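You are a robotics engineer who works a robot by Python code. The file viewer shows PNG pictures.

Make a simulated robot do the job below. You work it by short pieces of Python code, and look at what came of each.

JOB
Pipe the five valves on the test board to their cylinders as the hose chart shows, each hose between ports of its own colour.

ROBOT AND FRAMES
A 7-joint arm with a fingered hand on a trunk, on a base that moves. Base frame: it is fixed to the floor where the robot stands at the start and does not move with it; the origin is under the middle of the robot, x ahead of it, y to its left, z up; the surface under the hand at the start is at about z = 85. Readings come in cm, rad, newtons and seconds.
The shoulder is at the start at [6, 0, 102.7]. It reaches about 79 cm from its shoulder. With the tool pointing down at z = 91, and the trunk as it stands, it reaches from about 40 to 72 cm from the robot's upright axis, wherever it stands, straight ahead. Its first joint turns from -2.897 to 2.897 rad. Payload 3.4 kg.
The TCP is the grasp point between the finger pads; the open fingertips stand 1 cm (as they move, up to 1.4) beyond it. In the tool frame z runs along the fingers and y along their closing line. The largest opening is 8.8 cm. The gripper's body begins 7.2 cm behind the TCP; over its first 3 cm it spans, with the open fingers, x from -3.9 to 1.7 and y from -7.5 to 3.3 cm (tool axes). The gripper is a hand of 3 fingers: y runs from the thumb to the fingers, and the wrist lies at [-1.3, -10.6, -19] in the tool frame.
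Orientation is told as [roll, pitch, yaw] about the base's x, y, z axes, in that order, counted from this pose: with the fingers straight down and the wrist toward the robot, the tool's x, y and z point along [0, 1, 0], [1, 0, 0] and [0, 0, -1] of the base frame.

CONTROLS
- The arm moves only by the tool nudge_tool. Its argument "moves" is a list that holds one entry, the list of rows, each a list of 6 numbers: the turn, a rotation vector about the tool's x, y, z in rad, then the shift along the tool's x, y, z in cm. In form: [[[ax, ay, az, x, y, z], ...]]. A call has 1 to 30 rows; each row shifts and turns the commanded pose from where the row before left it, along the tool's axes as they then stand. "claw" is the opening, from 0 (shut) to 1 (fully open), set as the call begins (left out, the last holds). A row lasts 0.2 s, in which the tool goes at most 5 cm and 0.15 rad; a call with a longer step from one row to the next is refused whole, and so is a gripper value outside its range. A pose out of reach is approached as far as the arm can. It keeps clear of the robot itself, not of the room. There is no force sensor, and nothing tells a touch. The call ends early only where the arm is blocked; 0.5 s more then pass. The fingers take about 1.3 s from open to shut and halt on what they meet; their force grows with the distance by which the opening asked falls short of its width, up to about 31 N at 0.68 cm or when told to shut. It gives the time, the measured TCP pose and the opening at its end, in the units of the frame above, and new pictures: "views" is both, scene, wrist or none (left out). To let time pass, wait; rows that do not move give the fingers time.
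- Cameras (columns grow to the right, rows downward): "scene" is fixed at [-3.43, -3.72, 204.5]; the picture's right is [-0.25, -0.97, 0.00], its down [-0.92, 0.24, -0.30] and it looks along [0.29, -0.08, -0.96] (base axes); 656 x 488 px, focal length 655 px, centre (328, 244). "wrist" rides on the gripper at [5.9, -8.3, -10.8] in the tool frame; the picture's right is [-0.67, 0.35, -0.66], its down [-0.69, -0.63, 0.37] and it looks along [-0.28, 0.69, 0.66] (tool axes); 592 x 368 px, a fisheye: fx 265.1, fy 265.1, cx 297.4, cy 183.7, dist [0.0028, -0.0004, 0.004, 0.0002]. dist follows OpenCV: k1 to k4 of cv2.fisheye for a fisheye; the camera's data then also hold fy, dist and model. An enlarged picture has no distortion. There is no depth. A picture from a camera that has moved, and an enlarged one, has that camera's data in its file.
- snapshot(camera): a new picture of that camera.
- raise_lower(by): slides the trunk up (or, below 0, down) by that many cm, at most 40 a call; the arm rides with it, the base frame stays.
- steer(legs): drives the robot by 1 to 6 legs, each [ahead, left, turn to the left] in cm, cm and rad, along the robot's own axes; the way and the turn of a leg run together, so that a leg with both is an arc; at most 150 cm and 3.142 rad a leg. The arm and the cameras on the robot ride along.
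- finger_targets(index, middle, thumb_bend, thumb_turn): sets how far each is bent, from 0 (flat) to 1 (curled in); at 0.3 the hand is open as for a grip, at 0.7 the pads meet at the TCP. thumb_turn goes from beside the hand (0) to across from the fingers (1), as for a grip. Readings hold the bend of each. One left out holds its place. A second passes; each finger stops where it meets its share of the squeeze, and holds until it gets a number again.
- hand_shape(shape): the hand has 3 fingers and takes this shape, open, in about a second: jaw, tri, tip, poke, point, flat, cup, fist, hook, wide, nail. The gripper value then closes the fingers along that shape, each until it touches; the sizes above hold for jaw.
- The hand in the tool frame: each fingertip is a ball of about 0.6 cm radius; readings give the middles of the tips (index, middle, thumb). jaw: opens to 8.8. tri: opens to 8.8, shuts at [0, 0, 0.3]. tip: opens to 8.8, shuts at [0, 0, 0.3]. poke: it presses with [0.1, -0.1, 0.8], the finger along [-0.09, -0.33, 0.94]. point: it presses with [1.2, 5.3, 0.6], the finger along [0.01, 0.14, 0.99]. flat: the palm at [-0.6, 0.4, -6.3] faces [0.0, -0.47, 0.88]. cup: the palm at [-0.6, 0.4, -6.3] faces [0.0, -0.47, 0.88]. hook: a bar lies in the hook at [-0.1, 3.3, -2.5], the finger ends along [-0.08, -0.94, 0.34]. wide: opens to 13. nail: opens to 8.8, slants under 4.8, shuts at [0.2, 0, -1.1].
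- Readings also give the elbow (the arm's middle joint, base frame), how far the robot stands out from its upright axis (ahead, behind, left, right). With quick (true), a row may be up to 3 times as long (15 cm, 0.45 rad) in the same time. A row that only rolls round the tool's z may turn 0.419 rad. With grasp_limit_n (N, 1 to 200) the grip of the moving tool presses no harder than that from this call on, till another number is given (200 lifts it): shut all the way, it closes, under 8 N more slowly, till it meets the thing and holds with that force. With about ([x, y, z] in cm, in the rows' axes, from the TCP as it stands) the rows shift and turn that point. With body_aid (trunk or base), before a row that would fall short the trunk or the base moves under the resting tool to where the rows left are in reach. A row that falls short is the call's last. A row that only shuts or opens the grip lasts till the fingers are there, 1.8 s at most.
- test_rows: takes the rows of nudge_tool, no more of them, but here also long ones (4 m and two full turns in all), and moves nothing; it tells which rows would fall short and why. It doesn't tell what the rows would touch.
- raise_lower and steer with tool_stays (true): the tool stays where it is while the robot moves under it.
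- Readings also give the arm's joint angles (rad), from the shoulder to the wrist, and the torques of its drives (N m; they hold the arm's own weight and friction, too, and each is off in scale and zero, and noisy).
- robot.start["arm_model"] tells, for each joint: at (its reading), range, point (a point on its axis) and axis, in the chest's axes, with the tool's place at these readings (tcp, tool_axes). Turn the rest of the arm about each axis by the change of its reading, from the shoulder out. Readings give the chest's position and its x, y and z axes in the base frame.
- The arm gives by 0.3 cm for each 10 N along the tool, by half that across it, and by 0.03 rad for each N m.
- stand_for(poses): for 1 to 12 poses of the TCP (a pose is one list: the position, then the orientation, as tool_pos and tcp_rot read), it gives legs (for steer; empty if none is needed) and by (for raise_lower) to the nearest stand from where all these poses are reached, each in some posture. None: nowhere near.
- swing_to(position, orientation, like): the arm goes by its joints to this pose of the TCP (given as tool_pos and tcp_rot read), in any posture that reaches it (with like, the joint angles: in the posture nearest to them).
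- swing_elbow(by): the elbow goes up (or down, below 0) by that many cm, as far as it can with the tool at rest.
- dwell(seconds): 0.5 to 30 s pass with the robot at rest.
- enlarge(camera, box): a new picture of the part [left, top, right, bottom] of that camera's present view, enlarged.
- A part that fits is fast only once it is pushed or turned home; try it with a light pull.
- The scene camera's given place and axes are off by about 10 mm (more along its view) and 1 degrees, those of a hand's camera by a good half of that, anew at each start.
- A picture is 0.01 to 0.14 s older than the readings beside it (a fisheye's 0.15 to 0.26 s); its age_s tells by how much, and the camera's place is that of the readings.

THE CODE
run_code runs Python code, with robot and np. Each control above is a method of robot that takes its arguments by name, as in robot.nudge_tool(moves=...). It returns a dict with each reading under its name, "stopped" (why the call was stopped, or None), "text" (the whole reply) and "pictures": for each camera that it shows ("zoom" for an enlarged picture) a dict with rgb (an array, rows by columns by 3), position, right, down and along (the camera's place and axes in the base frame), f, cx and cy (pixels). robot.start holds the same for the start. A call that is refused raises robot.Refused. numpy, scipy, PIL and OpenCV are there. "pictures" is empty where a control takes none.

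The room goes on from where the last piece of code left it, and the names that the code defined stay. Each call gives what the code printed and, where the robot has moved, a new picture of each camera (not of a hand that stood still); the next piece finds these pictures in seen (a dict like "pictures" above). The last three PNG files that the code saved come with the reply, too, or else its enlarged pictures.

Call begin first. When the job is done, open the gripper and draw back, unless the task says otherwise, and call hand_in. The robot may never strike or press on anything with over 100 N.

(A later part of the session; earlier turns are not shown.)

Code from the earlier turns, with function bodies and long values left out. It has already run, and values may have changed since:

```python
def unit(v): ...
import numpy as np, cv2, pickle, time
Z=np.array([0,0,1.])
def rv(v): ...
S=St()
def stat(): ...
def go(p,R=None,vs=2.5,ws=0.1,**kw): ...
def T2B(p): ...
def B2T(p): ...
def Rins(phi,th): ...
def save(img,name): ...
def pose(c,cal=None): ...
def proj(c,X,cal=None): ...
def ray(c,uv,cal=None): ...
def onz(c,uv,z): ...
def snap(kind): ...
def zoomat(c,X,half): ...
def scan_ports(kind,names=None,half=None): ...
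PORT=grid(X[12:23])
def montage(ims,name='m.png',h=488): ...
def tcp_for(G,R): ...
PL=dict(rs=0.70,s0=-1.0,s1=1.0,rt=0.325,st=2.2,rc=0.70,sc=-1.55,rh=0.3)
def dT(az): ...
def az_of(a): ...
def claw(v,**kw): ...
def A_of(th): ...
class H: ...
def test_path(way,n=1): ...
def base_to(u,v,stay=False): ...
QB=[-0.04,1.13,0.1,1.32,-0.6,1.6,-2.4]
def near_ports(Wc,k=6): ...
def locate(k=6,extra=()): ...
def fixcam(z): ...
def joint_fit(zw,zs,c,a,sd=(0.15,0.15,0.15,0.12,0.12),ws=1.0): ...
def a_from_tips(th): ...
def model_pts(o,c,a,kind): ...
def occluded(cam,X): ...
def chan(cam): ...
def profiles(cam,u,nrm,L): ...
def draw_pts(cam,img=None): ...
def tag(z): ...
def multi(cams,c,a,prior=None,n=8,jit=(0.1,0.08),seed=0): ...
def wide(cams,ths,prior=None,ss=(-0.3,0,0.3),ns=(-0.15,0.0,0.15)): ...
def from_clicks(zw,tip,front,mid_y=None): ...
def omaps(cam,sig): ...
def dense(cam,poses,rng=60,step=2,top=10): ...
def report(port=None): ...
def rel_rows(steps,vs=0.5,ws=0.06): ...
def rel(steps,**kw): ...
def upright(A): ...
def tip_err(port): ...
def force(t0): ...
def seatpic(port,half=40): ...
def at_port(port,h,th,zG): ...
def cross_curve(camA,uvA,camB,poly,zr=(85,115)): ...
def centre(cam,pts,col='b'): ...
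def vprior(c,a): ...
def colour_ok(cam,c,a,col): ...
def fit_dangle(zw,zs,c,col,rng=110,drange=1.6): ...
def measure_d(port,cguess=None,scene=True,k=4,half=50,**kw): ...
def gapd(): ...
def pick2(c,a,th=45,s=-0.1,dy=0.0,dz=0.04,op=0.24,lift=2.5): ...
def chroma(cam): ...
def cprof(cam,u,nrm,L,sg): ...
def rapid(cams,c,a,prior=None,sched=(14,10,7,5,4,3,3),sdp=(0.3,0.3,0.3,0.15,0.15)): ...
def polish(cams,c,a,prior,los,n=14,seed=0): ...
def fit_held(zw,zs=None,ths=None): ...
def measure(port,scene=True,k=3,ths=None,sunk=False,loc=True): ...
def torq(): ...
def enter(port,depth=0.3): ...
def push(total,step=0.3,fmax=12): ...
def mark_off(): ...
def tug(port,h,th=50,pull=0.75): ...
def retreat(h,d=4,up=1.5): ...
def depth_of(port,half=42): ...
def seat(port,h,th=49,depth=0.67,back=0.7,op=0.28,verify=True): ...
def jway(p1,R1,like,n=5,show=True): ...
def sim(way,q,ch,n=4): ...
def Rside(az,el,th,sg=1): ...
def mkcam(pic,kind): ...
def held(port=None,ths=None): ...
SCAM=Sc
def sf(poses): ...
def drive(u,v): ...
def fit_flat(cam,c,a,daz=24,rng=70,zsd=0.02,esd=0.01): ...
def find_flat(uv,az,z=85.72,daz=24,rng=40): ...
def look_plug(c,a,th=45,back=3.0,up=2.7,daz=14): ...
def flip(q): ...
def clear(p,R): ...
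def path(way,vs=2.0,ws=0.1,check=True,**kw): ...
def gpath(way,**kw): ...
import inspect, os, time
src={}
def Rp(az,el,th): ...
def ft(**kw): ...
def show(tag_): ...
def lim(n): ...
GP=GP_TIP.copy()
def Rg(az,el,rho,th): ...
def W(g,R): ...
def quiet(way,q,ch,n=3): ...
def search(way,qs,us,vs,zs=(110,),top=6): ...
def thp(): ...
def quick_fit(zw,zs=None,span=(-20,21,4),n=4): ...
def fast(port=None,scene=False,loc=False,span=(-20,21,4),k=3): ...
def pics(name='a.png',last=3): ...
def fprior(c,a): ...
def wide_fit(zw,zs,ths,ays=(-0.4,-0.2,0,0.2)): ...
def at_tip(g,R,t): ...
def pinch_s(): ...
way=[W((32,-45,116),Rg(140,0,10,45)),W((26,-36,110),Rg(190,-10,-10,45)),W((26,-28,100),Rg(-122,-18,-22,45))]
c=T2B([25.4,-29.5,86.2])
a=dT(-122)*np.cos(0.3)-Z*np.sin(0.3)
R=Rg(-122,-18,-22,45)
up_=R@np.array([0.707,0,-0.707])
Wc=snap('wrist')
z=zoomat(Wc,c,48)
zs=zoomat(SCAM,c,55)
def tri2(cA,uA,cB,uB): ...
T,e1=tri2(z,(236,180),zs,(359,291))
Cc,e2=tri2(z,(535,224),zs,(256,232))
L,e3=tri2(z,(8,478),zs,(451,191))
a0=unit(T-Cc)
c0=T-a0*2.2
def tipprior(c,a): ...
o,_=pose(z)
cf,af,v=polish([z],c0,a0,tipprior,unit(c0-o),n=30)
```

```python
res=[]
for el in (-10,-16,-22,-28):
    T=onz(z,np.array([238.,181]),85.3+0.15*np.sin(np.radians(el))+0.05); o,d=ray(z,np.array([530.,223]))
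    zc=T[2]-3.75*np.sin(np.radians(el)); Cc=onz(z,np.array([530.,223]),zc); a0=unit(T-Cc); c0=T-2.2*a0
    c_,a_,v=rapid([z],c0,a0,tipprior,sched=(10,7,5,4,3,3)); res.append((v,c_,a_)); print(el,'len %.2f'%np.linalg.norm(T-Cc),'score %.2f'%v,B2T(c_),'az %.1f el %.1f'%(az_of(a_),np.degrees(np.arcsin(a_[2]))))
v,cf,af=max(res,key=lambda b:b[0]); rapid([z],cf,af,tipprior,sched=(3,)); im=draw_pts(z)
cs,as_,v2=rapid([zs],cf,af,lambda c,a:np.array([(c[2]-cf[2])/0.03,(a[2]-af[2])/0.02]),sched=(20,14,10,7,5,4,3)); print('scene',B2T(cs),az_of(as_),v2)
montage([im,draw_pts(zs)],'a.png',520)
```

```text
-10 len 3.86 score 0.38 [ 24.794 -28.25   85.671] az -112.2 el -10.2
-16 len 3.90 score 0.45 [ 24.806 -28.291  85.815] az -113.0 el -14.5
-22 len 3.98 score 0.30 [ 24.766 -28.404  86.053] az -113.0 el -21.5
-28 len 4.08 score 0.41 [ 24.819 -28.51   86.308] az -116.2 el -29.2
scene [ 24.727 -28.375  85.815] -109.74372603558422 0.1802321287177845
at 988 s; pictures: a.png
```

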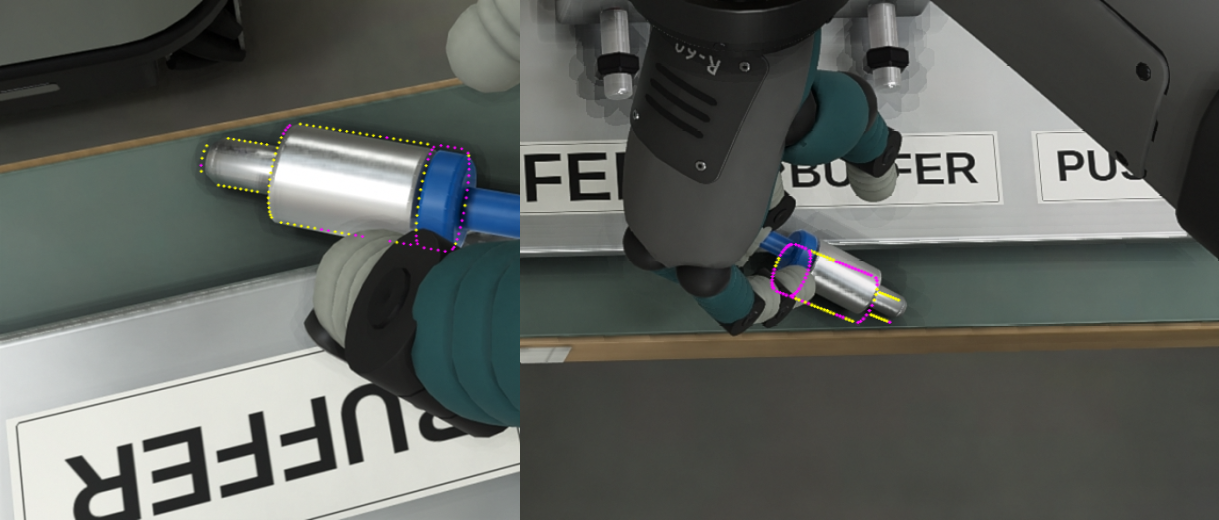

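```python
for uv in [(0,186),(300,133),(480,99)]: print('wrist edge',B2T(onz(z,np.array(uv,float),85)))
for uv in [(10,312),(300,308),(600,301)]: print('scene edge',B2T(onz(zs,np.array(uv,float),85)))
g=scan_ports('wrist',['c1r','c2r']); print(list(g))
for n,(c_,mu,ax) in g.items(): print(n,B2T(onz(c_,mu,PORT[n][2])-PORT[n]),'size',ax, 'dist',np.linalg.norm(pose(c_)[0]-PORT[n]))
o,_=pose(z); los=unit(cf-o); print(B2T(los))
out=[]
for d in (0,-0.2,-0.4,-0.6,-0.8):
    for de in (0,-0.1):
        c_,a_,v=rapid([z],cf+los*d,unit(af+Z*de),None,sched=(7,5,4,3,3)); out.append((v,c_,a_)); print(d,de,'score %.2f'%v,B2T(c_),'az %.1f el %.1f'%(az_of(a_),np.degrees(np.arcsin(a_[2]))))
v,cf,af=max(out,key=lambda b:b[0]); rapid([z],cf,af,None,sched=(3,)); im=draw_pts(z); rapid([zs],cf,af,lambda c,a:np.r_[(c-cf)/0.001,(a-af)/0.001],sched=(3,))
montage([im,draw_pts(zs)],'a.png',520)
```

```text
wrist edge [ 23.386 -33.249  85.   ]
wrist edge [ 23.438 -29.39   85.   ]
wrist edge [ 23.442 -26.89   85.   ]
scene edge [ 23.751 -19.667  85.   ]
scene edge [ 23.665 -28.652  85.   ]
scene edge [ 23.667 -37.962  85.   ]
['c1r']
c1r [-0.203  0.024  0.   ] size [26.808 36.571] dist 17.10006043437249
[-0.129  0.082 -0.988]
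0 0 score 0.76 [ 24.88  -28.286  85.998] az -114.9 el -17.7
0 -0.1 score 0.76 [ 24.882 -28.286  86.008] az -114.9 el -17.9
-0.2 0 score 0.77 [ 24.887 -28.287  86.037] az -115.0 el -18.0
-0.2 -0.1 score 0.77 [ 24.889 -28.286  86.047] az -115.0 el -18.2
-0.4 0 score 0.77 [ 24.896 -28.287  86.087] az -115.1 el -18.4
-0.4 -0.1 score 0.70 [ 24.902 -28.277  86.092] az -115.9 el -22.5
-0.6 0 score 0.53 [ 24.91  -28.295  86.353] az -113.9 el -16.3
-0.6 -0.1 score 0.51 [ 24.908 -28.312  86.375] az -114.9 el -22.2
-0.8 0 score 0.52 [ 24.925 -28.295  86.449] az -114.0 el -16.6
-0.8 -0.1 score 0.50 [ 24.917 -28.316  86.45 ] az -114.9 el -22.5
at 988 s; pictures: a.png
```

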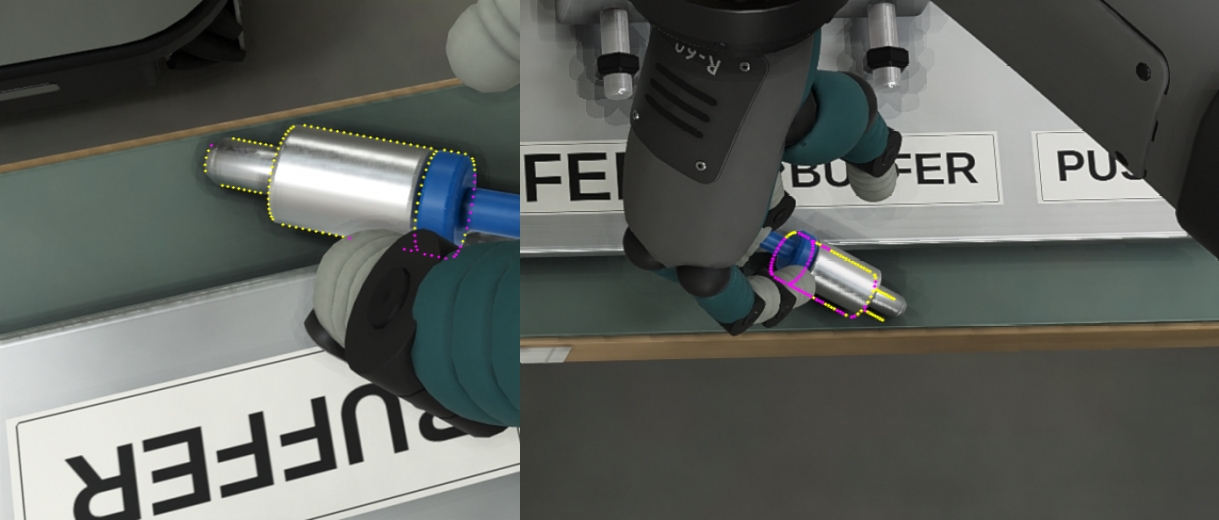

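```python
R=Rg(-125,-18,-20,45); tt=S.tips[2].copy()
p,_=at_tip((25.1,-30.3,85.72),R,tt); print('index at',B2T(p+R@S.tips[0]),'middle',B2T(p+R@S.tips[1]))
path([at_tip((25.1,-30.3,88.5),R,tt)],vs=1.0); t0=torq(); path([at_tip((25.1,-30.3,85.74),R,tt)],vs=0.5); print(force(t0))
path([at_tip((24.3,-30.0,85.72),R,tt),at_tip((23.65,-29.55,85.72),R,tt)],vs=0.2)
path([at_tip((23.9,-29.9,86.0),R,tt),at_tip((24.2,-29.9,88.5),R,tt)],vs=0.5)
c=T2B([24.4,-27.9,86.05]); a=dT(-142)*np.cos(0.33)-Z*np.sin(0.33); R=Rg(-142,-19,-15,45); up_=R@np.array([0.707,0,-0.707])
path([(tcp_for(c+up_*3.2-2.4*a,R),R)],vs=1.2)
Wc=snap('wrist'); z=zoomat(Wc,c,48); z['tips']=S.tips.copy(); zs=zoomat(SCAM,c,55); montage([z['rgb'],zs['rgb']],'a.png',592)
```

```text
index at [ 22.372 -28.058  84.358] middle [ 24.709 -26.751  88.539]
[ 0.207 -0.924 -2.014]
at 996 s; pictures: scene, wrist, a.png
```

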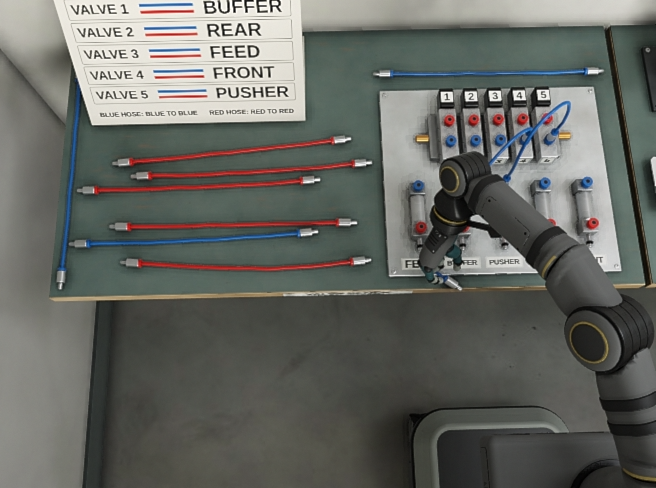

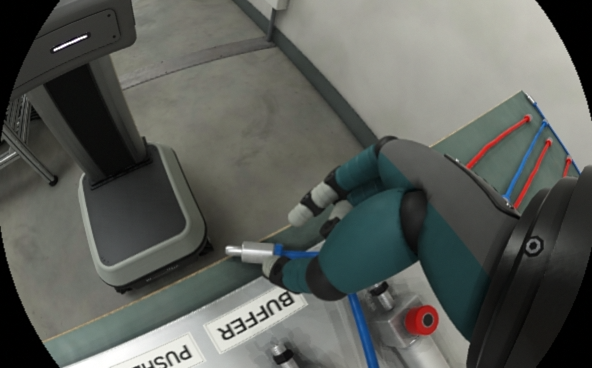

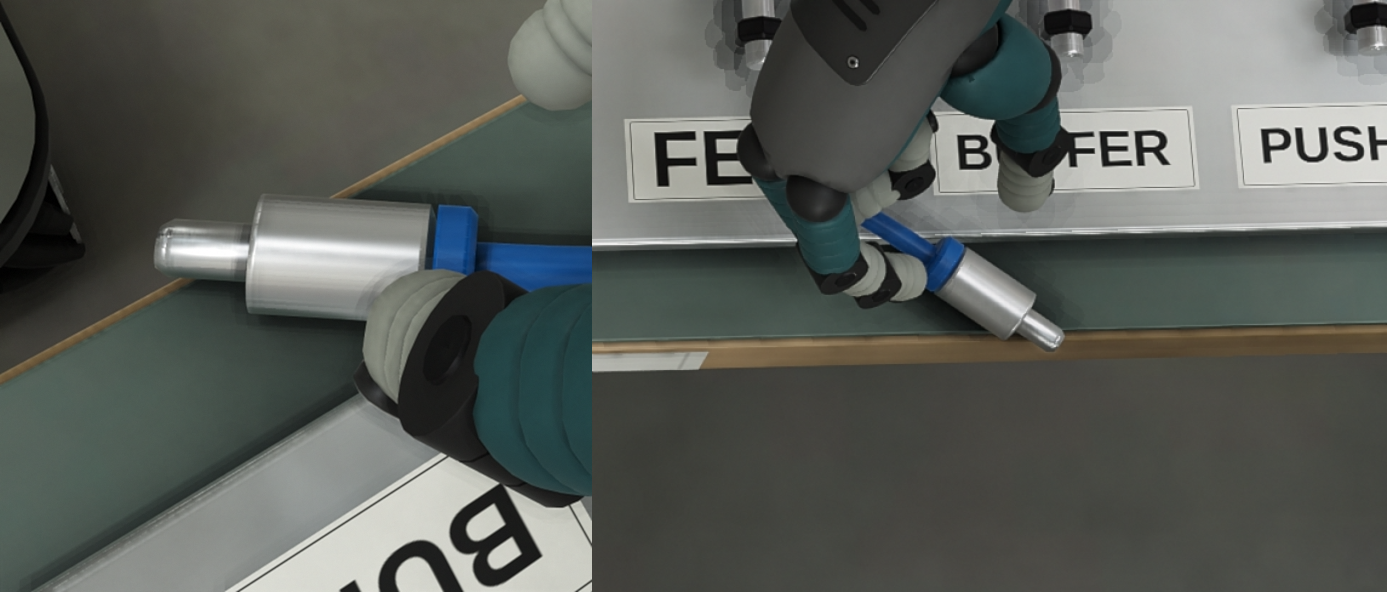

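```python
out=[]
for zc in (85.8,86.0):
  for el in (-5,-15,-25):
    T=onz(z,np.array([156.,248]),zc+2.2*np.sin(np.radians(el))); Cc=onz(z,np.array([478.,265]),zc-1.55*np.sin(np.radians(el))); a0=unit(T-Cc); c0=(T+Cc)/2-0.325*a0
    c_,a_,v=rapid([z],c0,a0,None,sched=(10,7,5,4,3,3)); out.append((v,c_,a_)); print(zc,el,'len %.2f score %.2f'%(np.linalg.norm(T-Cc),v),B2T(c_),'az %.1f el %.1f'%(az_of(a_),np.degrees(np.arcsin(a_[2]))))
v,cf,af=max(out,key=lambda b:b[0]); rapid([z],cf,af,None,sched=(3,)); save(draw_pts(z),'a.png')
for uv in [(30,592),(350,400)]: print('board edge',B2T(onz(z,np.array(uv,float),86.2)))
for uv in [(0,378),(520,100)]: print('table edge',B2T(onz(z,np.array(uv,float),85)))
```

```text
85.8 -5 len 4.00 score 0.68 [ 24.473 -27.535  86.048] az -124.8 el -7.5
85.8 -15 len 4.09 score 0.81 [ 24.436 -27.58   86.02 ] az -125.1 el -8.7
85.8 -25 len 4.27 score 0.55 [ 24.424 -27.606  86.035] az -128.8 el -21.9
86.0 -5 len 3.95 score 0.71 [ 24.458 -27.561  86.062] az -123.8 el -3.7
86.0 -15 len 4.05 score 0.82 [ 24.442 -27.584  86.05 ] az -125.1 el -8.8
86.0 -25 len 4.23 score 0.57 [ 24.439 -27.614  86.103] az -128.9 el -22.0
board edge [ 25.944 -32.147  86.2  ]
board edge [ 25.964 -28.311  86.2  ]
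table edge [ 23.524 -31.632  85.   ]
table edge [ 23.55  -24.172  85.   ]
at 996 s; pictures: a.png
```

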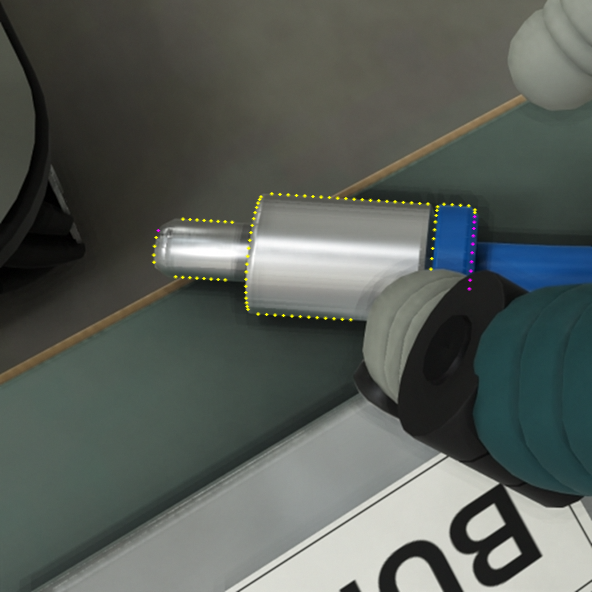

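```python
R=Rg(-128,-12,-22,45); tt=S.tips[2].copy(); cf=cf-Z*0.1
P0=B2T(cf+af*1.65+dT(-35)*1.15); P0[2]=85.75; P1=B2T(cf+af*1.65+dT(-35)*0.0); P1[2]=85.75; print(P0,P1)
path([at_tip(P0+[0,0,2.5],R,tt)],vs=1.0); path([at_tip(P0,R,tt)],vs=0.5); path([at_tip(P1,R,tt)],vs=0.2)
path([at_tip(P1+[0.3,-0.3,0.3],R,tt),at_tip(P1+[0.4,-0.3,2.8],R,tt)],vs=0.5)
c=cf+dT(145)*0.6; a=dT(-132)*np.cos(0.2)-Z*np.sin(0.2); R=Rg(-132,-12,-15,45); up_=R@np.array([0.707,0,-0.707])
path([(tcp_for(c+up_*3.0-2.6*a,R),R)],vs=1.2)
Wc=snap('wrist'); z=zoomat(Wc,c,48); z['tips']=S.tips.copy()
open('lib37.py','w').write('''
def fit_free(z,c,a,daz=14,els=(0,),rng=60):
    az=az_of(a); el0=np.arcsin(a[2]); poses=[(c,dT(az+d)*np.cos(el0+np.radians(e))+Z*np.sin(el0+np.radians(e))) for d in np.arange(-daz,daz+1,2) for e in els]
    out=[rapid([z],c_,a_,None,sched=(7,5,4,3,3)) for v,c_,a_ in dense(z,poses,rng=rng)]; c1,a1,v=max(out,key=lambda b:b[2])
    c1,a1,v=polish([z],c1,a1,None,unit(c1-pose(z)[0]),n=24); rapid([z],c1,a1,None,sched=(3,))
    print('fit %.2f'%v,B2T(c1),'az %.1f el %.1f'%(az_of(a1),np.degrees(np.arcsin(a1[2])))); return c1,a1,v
''')
exec(open('lib37.py').read())
cf,af,v=fit_free(z,c,a,els=(0,-10)); save(draw_pts(z),'a.png')
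```

```text
[ 24.445 -29.577  85.75 ] [ 23.503 -28.917  85.75 ]
TEST: would fall short: row 1 (row 1: joint 6 at its end (1 is at the shoulder); short by 0.8 cm and 0.017 rad; no clear posture reaches the last pose from here; it does with the base 10.0 cm ahead and 0.0 to the left; it does with the tool turned by [0.489, -0.175, -0.105] rad about the base axes; with body_aid the robot looks for a place from which the rows are in reach)
fingertips at the last pose, as now bent (base frame): [[18.0, -28.4, 88.7], [21.1, -27.9, 92.4], [19.9, -31.3, 89.8]]
Traceback (most recent call last):
  File "code187", line 6, in <module>
    path([(tcp_for(c+up_*3.0-2.6*a,R),R)],vs=1.2)
    ~~~~^^^^^^^^^^^^^^^^^^^^^^^^^^^^^^^^^^^^^^^^^
RuntimeError: out of reach
at 1002 s; pictures: scene, wrist
```

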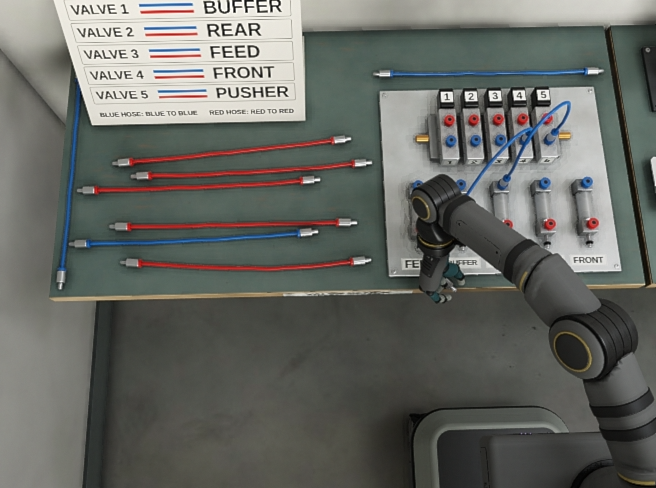

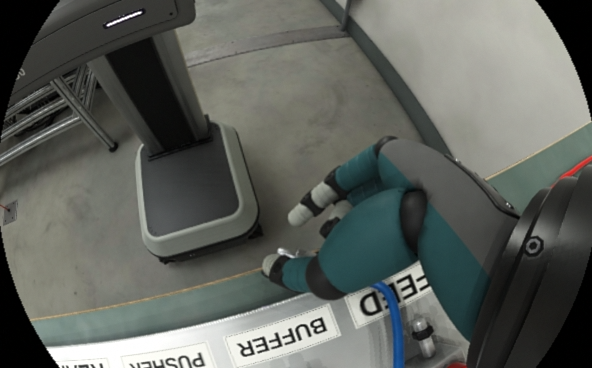

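```python
open('lib37.py','w').write('''
def fit_free(z,c,a,daz=14,els=(0,),rng=60):
    az=az_of(a); el0=np.arcsin(a[2]); poses=[(c,dT(az+d)*np.cos(el0+np.radians(e))+Z*np.sin(el0+np.radians(e))) for d in np.arange(-daz,daz+1,2) for e in els]
    out=[rapid([z],c_,a_,None,sched=(7,5,4,3,3)) for v,c_,a_ in dense(z,poses,rng=rng)]; c1,a1,v=max(out,key=lambda b:b[2])
    c1,a1,v=polish([z],c1,a1,None,unit(c1-pose(z)[0]),n=24); rapid([z],c1,a1,None,sched=(3,))
    print('fit %.2f'%v,B2T(c1),'az %.1f el %.1f'%(az_of(a1),np.degrees(np.arcsin(a1[2])))); return c1,a1,v
def at_tip(g,R,t): return (T2B(g)-R@t,R)
def pinch_s():
    mid=(S.tips[0]+S.tips[2])/2; d=mid-H.c
    print('pinch at s %.2f, plug outward by %.2f, gap %.2f'%(d@H.a,-d@np.array([-H.a[2],0,H.a[0]]),gapd()))
''')
exec(open('lib37.py').read())
base_to(-15,-50,stay=True); print(B2T(S.cp),B2T(S.p))
path([(tcp_for(c+up_*3.0-2.6*a,R),R)],vs=1.2)
Wc=snap('wrist'); z=zoomat(Wc,c,48); z['tips']=S.tips.copy()
cf,af,v=fit_free(z,c,a,els=(0,-10)); save(draw_pts(z),'a.png')
```

```text
[-15.017 -49.926 110.07 ] [ 22.546 -27.855  87.74 ]
fit 0.83 [ 24.473 -26.54   86.099] az -130.6 el -5.1
at 1006 s; pictures: scene, wrist, a.png
```

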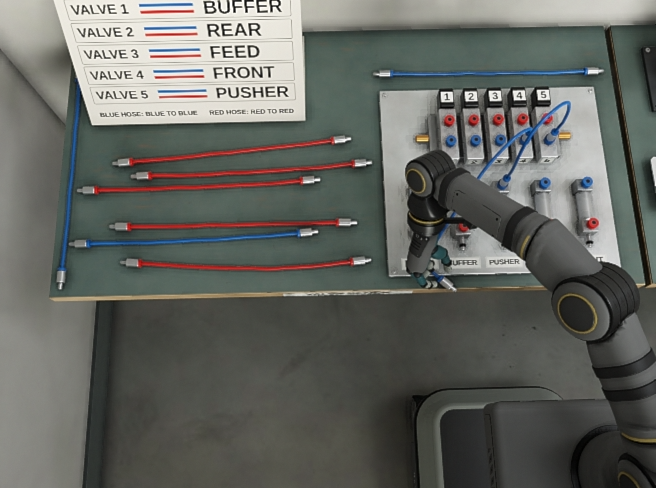

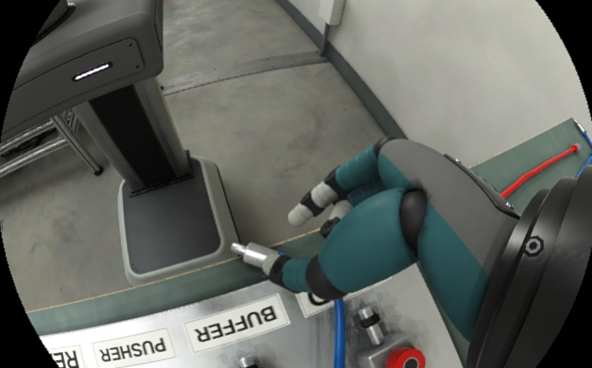

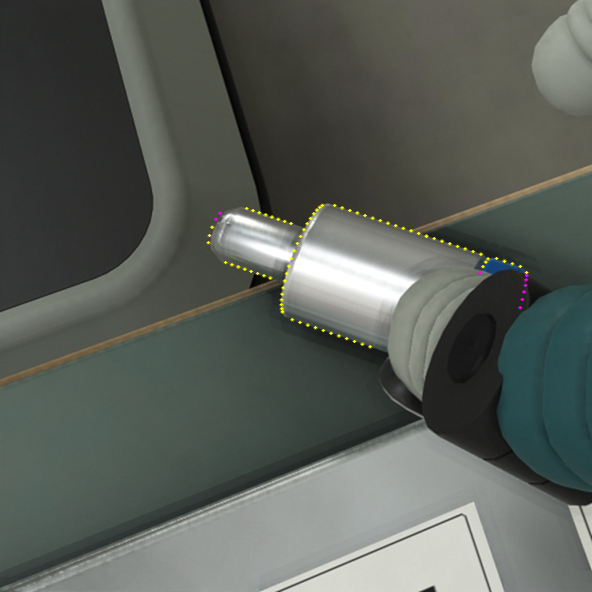

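```python
open('lib38.py','w').write('''
def pick3(c,R,th,s=-0.1,dy=0.0,dz=0.04,op=0.24,lift=2.5):
    a=R@A_of(th); up_=R@np.array([np.sin(np.radians(th)),0,-np.cos(np.radians(th))]); G=c+s*a+up_*dz+R[:,1]*dy
    if abs(S.w/8.8-op)>0.035: claw(op)
    path([(tcp_for(G+up_*1.8,R),R)],vs=1.0); go(tcp_for(G,R),R,vs=0.5); e=S.p-tcp_for(G,R)
    if np.linalg.norm(e)>0.17: go(tcp_for(G,R),R,vs=0.5); e=S.p-tcp_for(G,R)
    t_open=S.tips.copy(); claw(0,grasp_limit_n=6); d0=gapd(); mid=(S.tips[0]+S.tips[2])/2
    go(S.p+Z*lift,R,vs=0.8); d1=gapd()
    if d1<1.7: print('PICK FAILED',B2T(e),t_open,d0,mid,d1); return False
    claw(0,grasp_limit_n=200); print('pick err',B2T(e),'tip gaps %.2f %.2f %.2f'%(d0,d1,gapd()),'mid',mid)
    H.c=GP-s*A_of(th); H.a=A_of(th); H.log=[]; return gapd()>1.6
''')
exec(open('lib38.py').read())
th=48; Rk=Rg(-130.6,-7,-18,th); cp_=cf-Z*0.08
wayK=[W((27,-30,96),Rg(-128,-15,-25,th)),W((33,-37,113),Rg(-128,-35,-25,th)),W((34,-50,113),Rg(-125,-60,-20,th)),W((40,-54,103),Rins(40,th)),W((41.9,-53.5,96),Rins(40,th))]
print(test_path([(tcp_for(cp_,Rk),Rk)]+wayK))
H.col='b'; ok=pick3(cp_,Rk,th,s=0.1,dy=0.3)
if ok: fast(span=(-12,13,4)); pinch_s(); pics(last=1)
```

```text
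True
pick err [-0.029 -0.05  -0.023] tip gaps 2.33 2.30 2.12 mid [-0.01   0.05   0.275]
t1011 score 0.32/0.00 th 47.5 ay 0.02 c [ 0.05  -0.078  0.364] dtip -0.00 axis [-0.664 -0.738 -0.121]
pinch at s -0.14, plug outward by 0.07, gap 2.12
at 1011 s; pictures: scene, wrist, a.png
```

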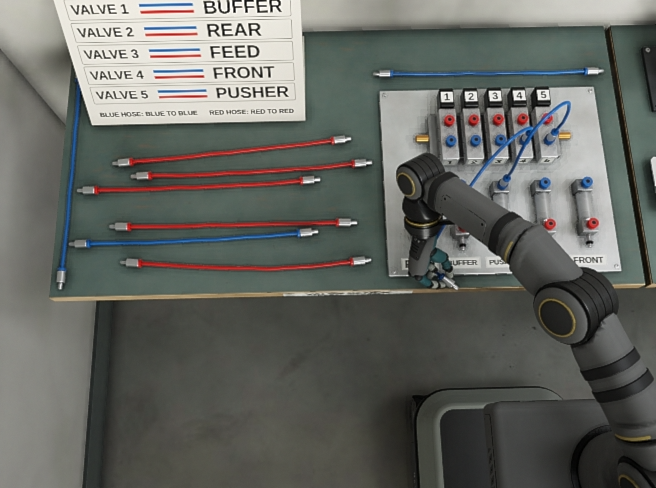

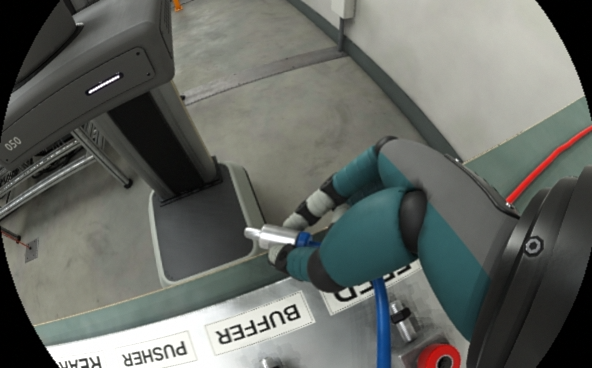

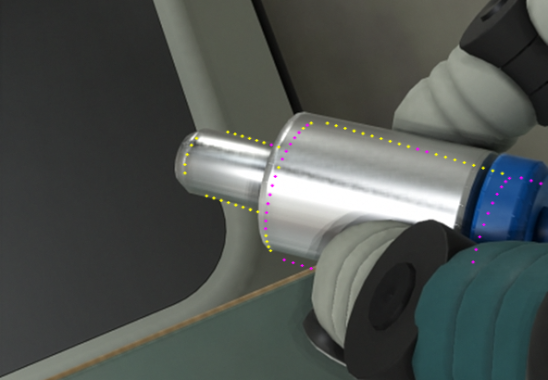

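```python
open('lib39.py','w').write('''
def omaps2(cam):
    if 'o2' not in cam:
        f=cv2.resize(chan(cam),None,fx=0.5,fy=0.5,interpolation=cv2.INTER_AREA); gx=cv2.Sobel(f,cv2.CV_32F,1,0)/8; gy=cv2.Sobel(f,cv2.CV_32F,0,1)/8
        A,B,C=[cv2.GaussianBlur(x.sum(2),(0,0),0.7) for x in (gx*gx,gx*gy,gy*gy)]
        m=np.sqrt(A+C)+1e-6; ang=(0.5*np.arctan2(2*B,A-C)).astype(np.float32); st=(np.tanh(m/0.5)*np.sqrt((A-C)**2+4*B*B)/m**2).astype(np.float32)
        c2,s2=np.cos(2*ang),np.sin(2*ang); out=[]
        for k in range(24):
            d=c2*np.float32(np.cos(2*k*np.pi/24))+s2*np.float32(np.sin(2*k*np.pi/24)); x=np.clip(1-(1-d)*np.float32(8),0,1)
            out.append(cv2.GaussianBlur(cv2.dilate(st*x*x,np.ones((2,2))),(0,0),0.8))
        cam['o2']=np.pad(np.array(out),((0,0),(34,34),(34,34)))
    return cam['o2']
def dense2(cam,poses,rng=20,top=8):
    Op=omaps2(cam); o,M=pose(cam); hh,ww=cam['rgb'].shape[:2]; hyp=[]; pad=34
    for c,a in poses:
        X,T,Wt,ID=model_pts(o,c,a,cam['kind']); u=proj(cam,X); t=proj(cam,X+0.02*T)-u; k=np.round(np.arctan2(t[:,0],-t[:,1])/np.pi*24).astype(int)%24
        ok=~occluded(cam,X)&(u[:,0]>1)&(u[:,1]>1)&(u[:,0]<ww-2)&(u[:,1]<hh-2); acc=np.zeros((2*rng+1,2*rng+1),np.float32)
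        if 'sunk' in cam: ok&=X[:,2]>cam['sunk']
        for (x,y),kk,w in zip((u[ok]/2).astype(int),k[ok],(Wt*np.where(ID==1,1.6,1))[ok]):
            acc+=np.float32(w)*Op[kk,y+pad-rng:y+pad+rng+1,x+pad-rng:x+pad+rng+1]
        acc/=max(Wt[ok].sum(),30)
        for rep in range(2):
            j,i=np.unravel_index(acc.argmax(),acc.shape); du=(np.array([i,j])-rng)*2.0; oo,d=ray(cam,proj(cam,c)+du)
            hyp.append((acc[j,i],oo+d*np.linalg.norm(c-oo),a)); acc[max(0,j-4):j+5,max(0,i-4):i+5]=0
    hyp.sort(key=lambda h:-h[0]); return hyp[:top]
def quick_fit(zw,zs=None,span=(-20,21,3),n=6):
    mid=(S.tips[0]+S.tips[2])/2; ln=unit(S.tips[0]-S.tips[2]); poses=[]; th0=thp()
    for d in np.arange(*span):
        A=A_of(th0+d); at=unit(A+np.array([0,-(A@ln+0.04)/max(ln[1],0.5)*0.7+0.3*H.a[1],0]))
        Rr=rv(np.array([0,-np.radians(d),0])); ct=mid+Rr@(H.c-mid); ct[1]=mid[1]+H.dy; poses.append((H.p+H.R@ct,H.R@at))
    out=[rapid([zw],c,a,fprior,sched=(7,5,4,3)) for v,c,a in dense2(zw,poses,top=6)]; c,a,vw=max(out,key=lambda b:b[2]); v2=0
    o,_=pose(zw); los=unit(c-o); c,a,vw=polish([zw],c,a,fprior,los,n=n)
    if vw<0.55: c,a,vw=polish([zw],c,a,fprior,los,n=12,seed=1)
    lp=unit(los-a*(a@los)); cw,aw=c,a
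    if zs is not None:
        out=[rapid([zw,zs],c+los*d,unit(a+lp*t),fprior,sched=(6,4,3)) for d,t in ((0,0),(-0.13,0),(0.13,0),(0,0.05),(0,-0.05))]
        c,a,v2=max(out,key=lambda b:b[2]); c,a,v2=rapid([zw,zs],c,a,fprior,sched=(3,3))
    else: rapid([zw],c,a,fprior,sched=(3,))
    H.C,H.A=c,a; H.c=H.R.T@(c-H.p); H.a=H.R.T@a; H.v=vw; H.v2=v2; H.dtip=(c+a*PL['st']-cw-aw*PL['st'])@los
    H.log.append((H.t,round(float(thp()),1)))
''')
exec(open('lib39.py').read())
H.c=GP-0.1*A_of(48); H.a=A_of(48)
t_=time.time(); quick_fit(H.zw); print('time',time.time()-t_); report(); pinch_s(); pics(last=1)
```

```text
time 0.343402624130249
t1011 score 0.73/0.00 th 50.3 ay -0.02 c [ 0.224 -0.056  0.303] dtip 0.00 axis [-0.62  -0.77  -0.154]
pinch at s -0.21, plug outward by -0.11, gap 2.12
at 1011 s; pictures: a.png
```

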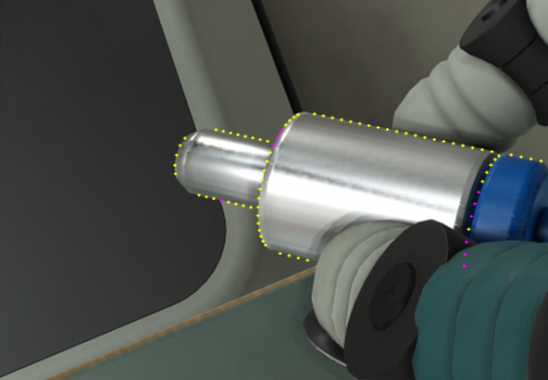

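```python
path(wayK[:2],vs=2.4,ws=0.12,check=False); fast(span=(-21,22,3))
if 30<thp()<66 and H.v>0.4:
    path(wayK[2:4],vs=2.4,ws=0.12,check=False); fast(span=(-21,22,3))
    fast(span=(-6,7,3))
print(H.log,S.tips[[0,2]]); pinch_s(); pics(last=2)
zs=zoomat(SCAM,T2B([44,-47,102]),100); save(zs['rgb'],'b.png')
```

```text
t1015 score 0.71/0.00 th 53.9 ay -0.07 c [ 0.222 -0.039  0.351] dtip 0.00 axis [-0.393 -0.676 -0.623]
t1018 score 0.81/0.00 th 53.2 ay -0.07 c [ 0.24  -0.003  0.399] dtip -0.00 axis [ 0.113  0.012 -0.994]
t1018 score 0.82/0.00 th 53.1 ay -0.07 c [ 0.24  -0.     0.404] dtip -0.00 axis [ 0.113  0.01  -0.994]
[(1011.4, np.float64(47.45488662277441)), (1011.4, 50.3), (1014.6, 53.9), (1017.6, 53.2), (1017.6, 53.1)] [[ 0.03  1.01  0.34]
 [ 0.09 -1.04  0.25]]
pinch at s -0.19, plug outward by -0.08, gap 2.05
at 1018 s; pictures: scene, wrist, a.png, b.png
```

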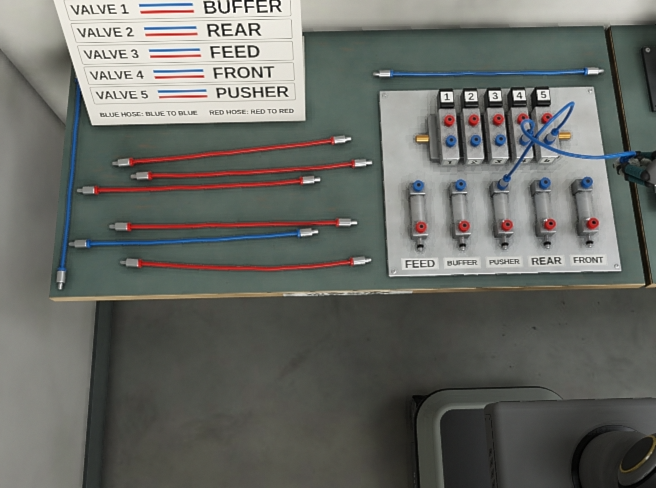

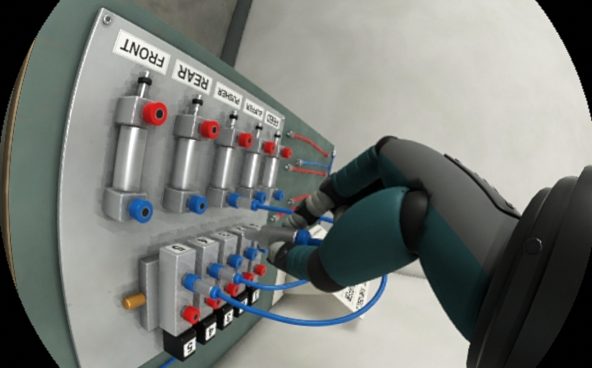

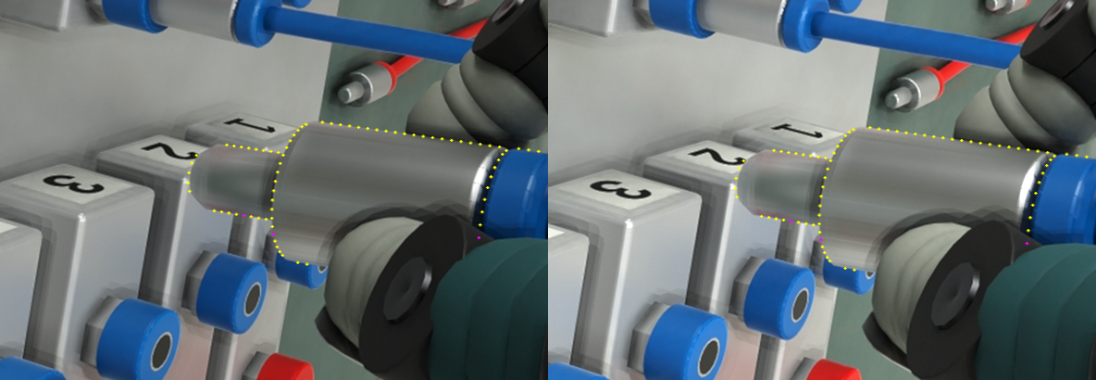

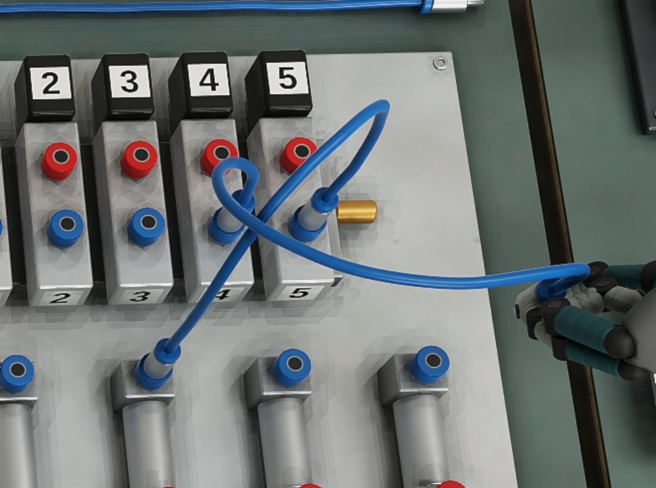

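```python
rel([(Z*1.6-tip_err('c5b'),upright(H.A),1.2)],ws=0.08)
fast('c5b',scene=True,loc=True,span=(-9,10,3),k=5)
rel([(Z*0.5-tip_err('c5b'),upright(H.A),0.5)])
fast('c5b',scene=True,loc=True,span=(-6,7,3),k=5); print(H.log[-3:]); pics(last=2)
```

```text
pnp n 7 rms 0.07 true-read [ 0.005 -0.02  -0.117] rot [0.    0.002 0.   ]
t1020 score 0.72/0.71 th 53.5 ay -0.06 c [0.229 0.024 0.425] dtip 0.08 axis [-0.004  0.007 -1.   ] tip-port [0.032 0.123 1.543]
   hole shift [0.162 0.396] gap 2.05
pnp n 5 rms 0.15 true-read [0.121 0.053 0.235] rot [-0.001  0.002 -0.003]
t1021 score 0.76/0.62 th 52.2 ay -0.07 c [0.227 0.03  0.427] dtip 0.09 axis [-0.016 -0.019 -1.   ] tip-port [0.01  0.002 0.71 ]
   hole shift [-0.023 -0.264] gap 2.05
[(1017.6, 53.1), (1019.9, 53.5), (1020.9, 52.2)]
at 1021 s; pictures: scene, wrist, a.png
```

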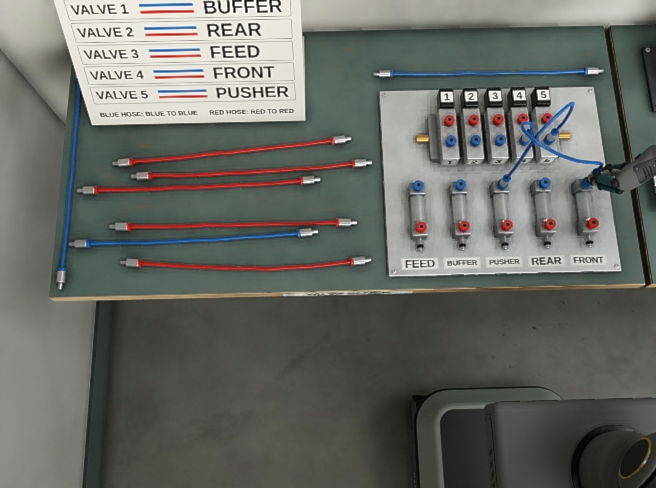

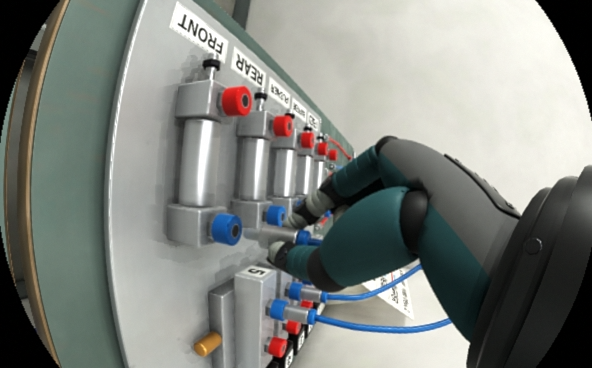

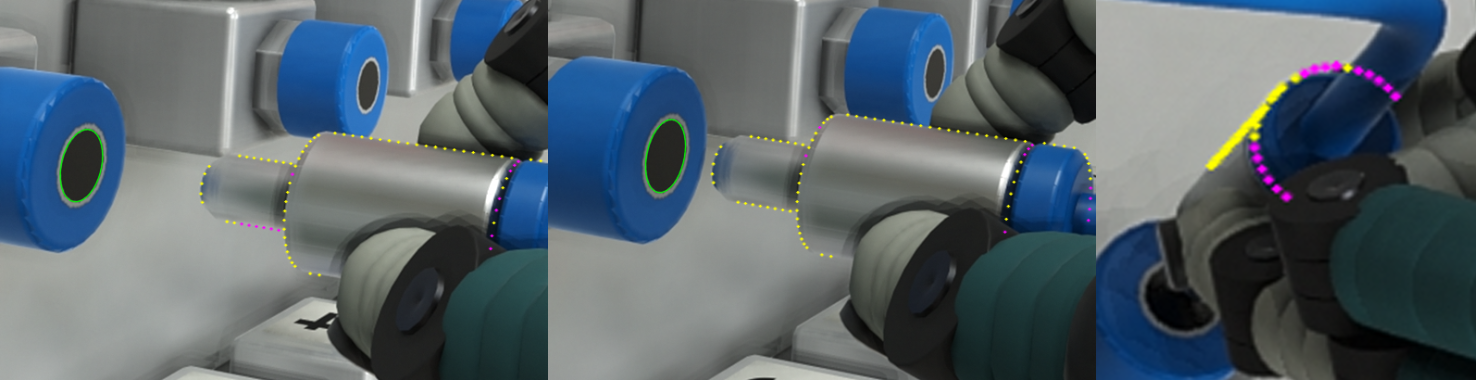

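```python
F=enter('c5b'); Wc=snap('wrist'); z1=zoomat(Wc,PORT['c5b']+Z*1.0,46)
if gapd()>1.8 and F[2]>-4: push(1.2,0.3,fmax=11)
Wc=snap('wrist'); z2=zoomat(Wc,PORT['c5b']+Z*1.0,46); print(gapd(),S.tips[[0,2]]); montage([z1['rgb'],z2['rgb']],'a.png',520)
```

```text
entered, force [-0.077  1.782 -1.549]
  cmd 0.30 moved 0.17 Fz -3.4 thumb x -0.03
  cmd 0.60 moved 0.30 Fz -3.8 thumb x -0.03
  cmd 0.90 moved 0.53 Fz -8.8 thumb x -0.08
  cmd 1.20 moved 0.59 Fz -12.3 thumb x -0.11
1.8864251906714984 [[ 0.08  0.98  0.47]
 [-0.11 -0.86  0.1 ]]
at 1025 s; pictures: scene, wrist, a.png
```

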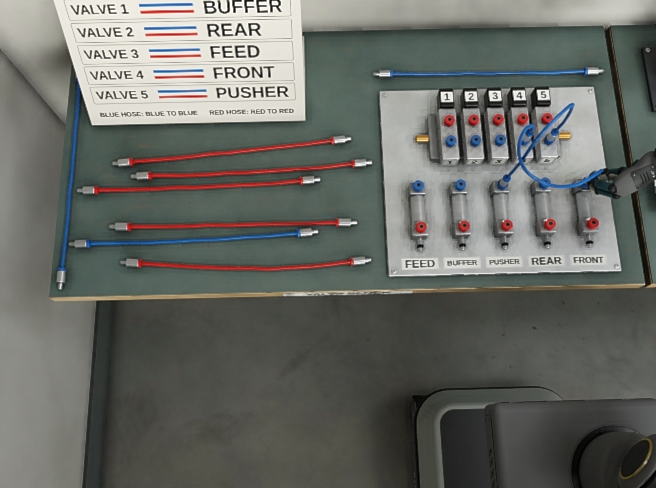

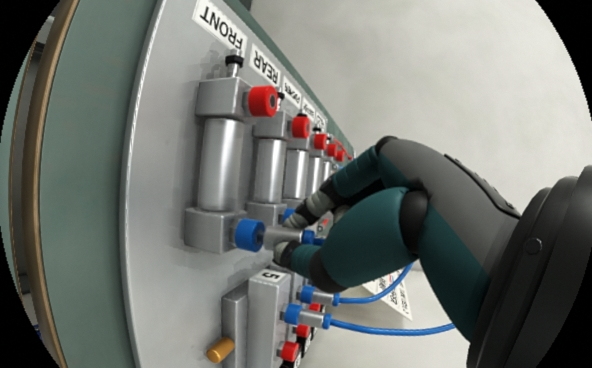

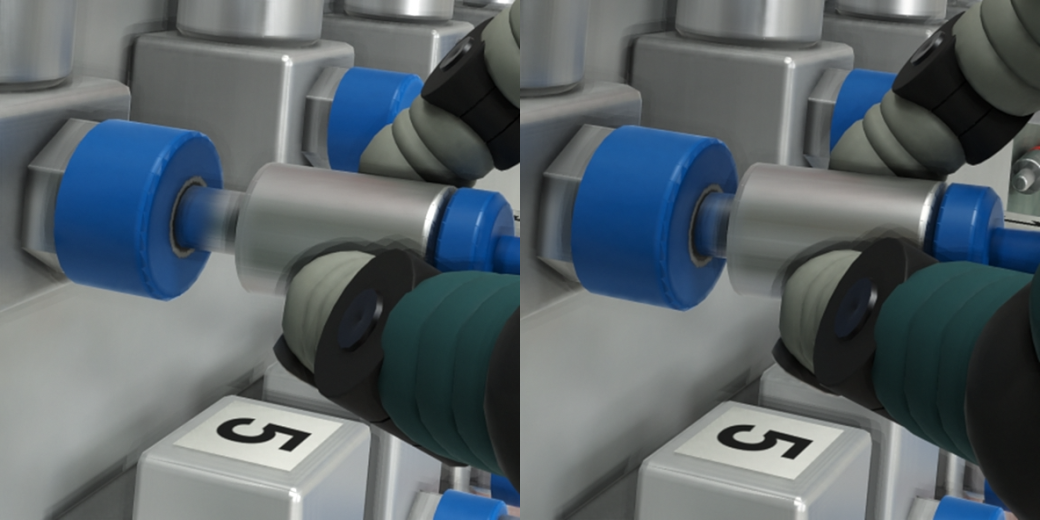

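```python
ok=seat('c5b',40,back=0.6); print(ok)
if ok: retreat(40,d=5,up=1.0); go(S.p-dT(40)*2+Z*4,S.R,vs=1.2)
zs=zoomat(SCAM,T2B([44,-46,96]),90); montage([H.seat,zs['rgb']],'a.png',488)
```

```text
pnp n 2 rms 0.01 true-read [ 0.116 -0.033  0.07 ] rot [ 0.001 -0.    -0.003]
seat: gap 1.23 0.21/8 0.65/8 0.79/11 0.82/15 1.02/20
pnp n 3 rms 0.01 true-read [0.11  0.068 0.034] rot [ 0.     0.004 -0.001]
DEPTH c5b 1.23 (score 0.62)
True
at 1041 s; pictures: scene, wrist, a.png
```

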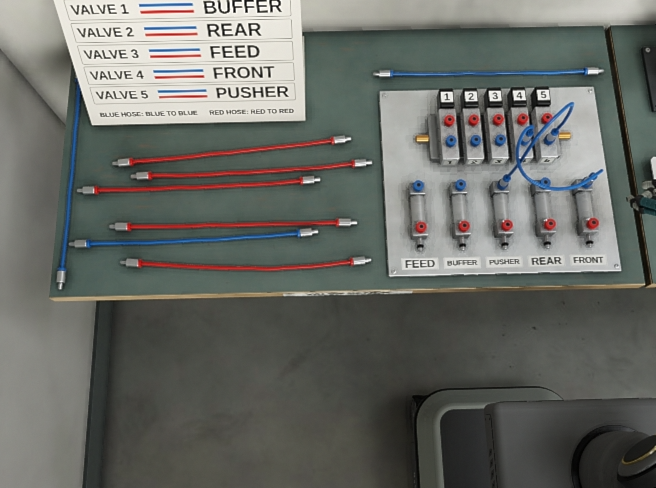

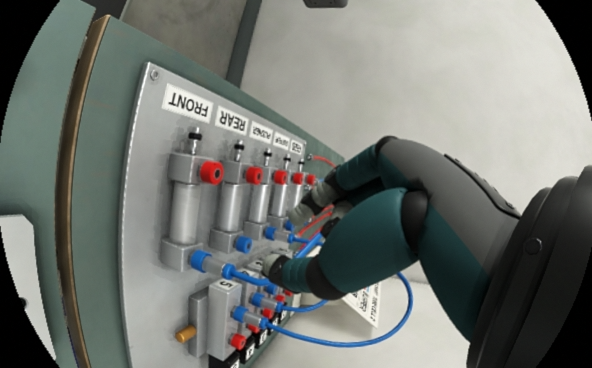

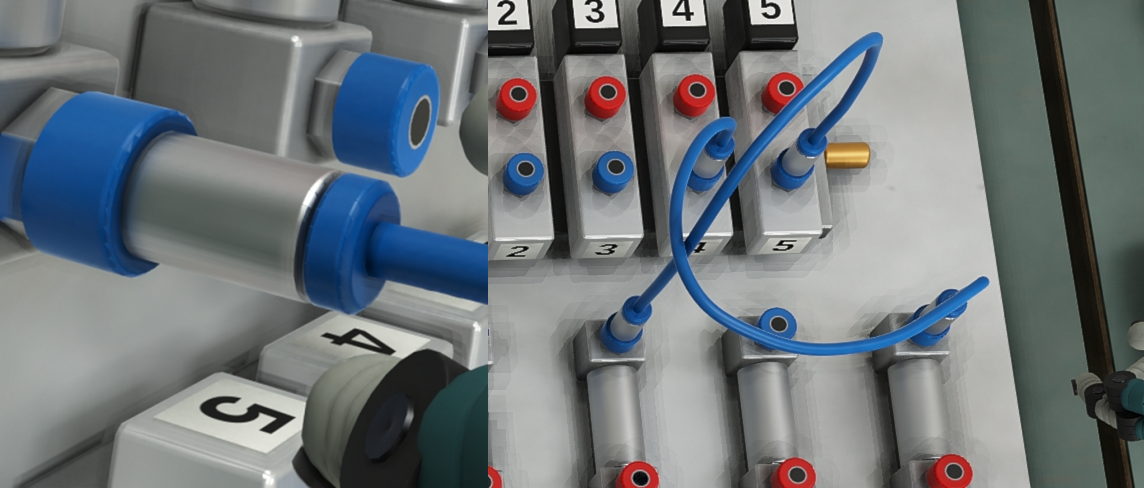

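```python
path([W((27,-62,104),Rins(40,45))],vs=2); WA=snap('wrist'); ZA=zoomat(WA,T2B([43,-44,99]),120)
path([W((18,-50,108),Rg(120,-50,50,45)),W((17,-40,104),Rins(5,35))],vs=2,ws=0.12); WB=snap('wrist'); ZB=zoomat(WB,T2B([43,-44,99]),110); stat()
zs=zoomat(SCAM,T2B([44,-46,96]),90); montage([ZA['rgb'],ZB['rgb']],'a.png',592); save(zs['rgb'],'b.png')
```

```text
TEST: would fall short: row 6, 7, 8, 9 (row 6: joint 4 at its end (1 is at the shoulder); short by 0.8 cm and 0.052 rad; the last pose is in reach with the trunk moved by -15.0 cm; with body_aid the robot looks for a place from which the rows are in reach)
fingertips at the last pose, as now bent (base frame): [[8.9, -40.7, 104.0], [5.5, -42.5, 107.1], [8.3, -44.5, 104.1]]
Traceback (most recent call last):
  File "code195", line 2, in <module>
    path([W((18,-50,108),Rg(120,-50,50,45)),W((17,-40,104),Rins(5,35))],vs=2,ws=0.12); WB=snap('wrist'); ZB=zoomat(WB,T2B([43,-44,99]),110); stat()
    ~~~~^^^^^^^^^^^^^^^^^^^^^^^^^^^^^^^^^^^^^^^^^^^^^^^^^^^^^^^^^^^^^^^^^^^^^^^^^^^^^
RuntimeError: out of reach
at 1042 s; pictures: scene, wrist, 1580_zoom.png
```

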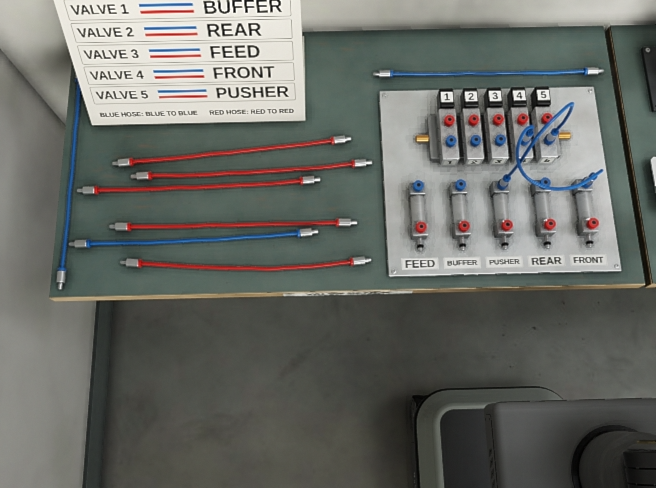

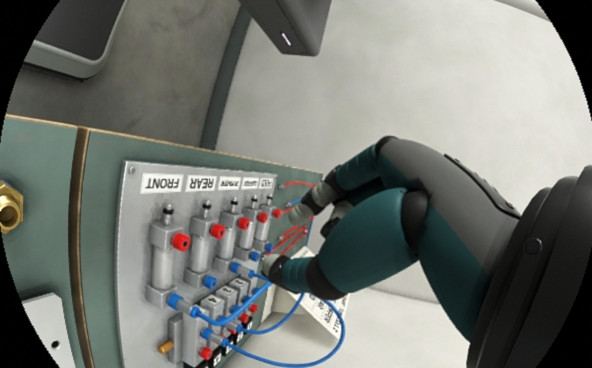

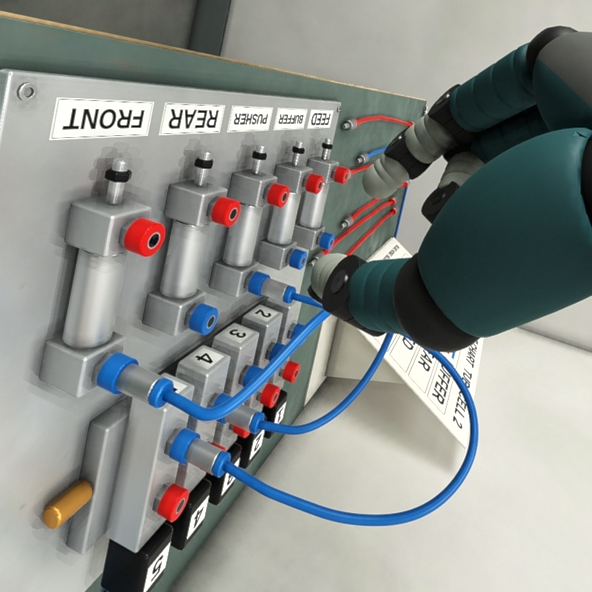

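```python
drive(-30,-42)
path([W((22,-45,112),Rins(5,12))],vs=2,ws=0.12); WB=snap('wrist'); ZB=zoomat(WB,T2B([43,-44,99]),110); stat()
zs=zoomat(SCAM,T2B([44,-46,96]),90); save(ZB['rgb'],'a.png'); save(zs['rgb'],'b.png')
```

```text
t 1046.3 p [ 12.   -48.42 112.21] rpy [-1.357, -0.003, 1.45] w 2.49 q [ 1.751  1.286  1.712  2.176 -0.075  0.326 -2.655] chest [-38.03 -35.24 110.04] base [-38.08, -35.55, -0.208]
at 1046 s; pictures: scene, wrist, a.png, b.png
```

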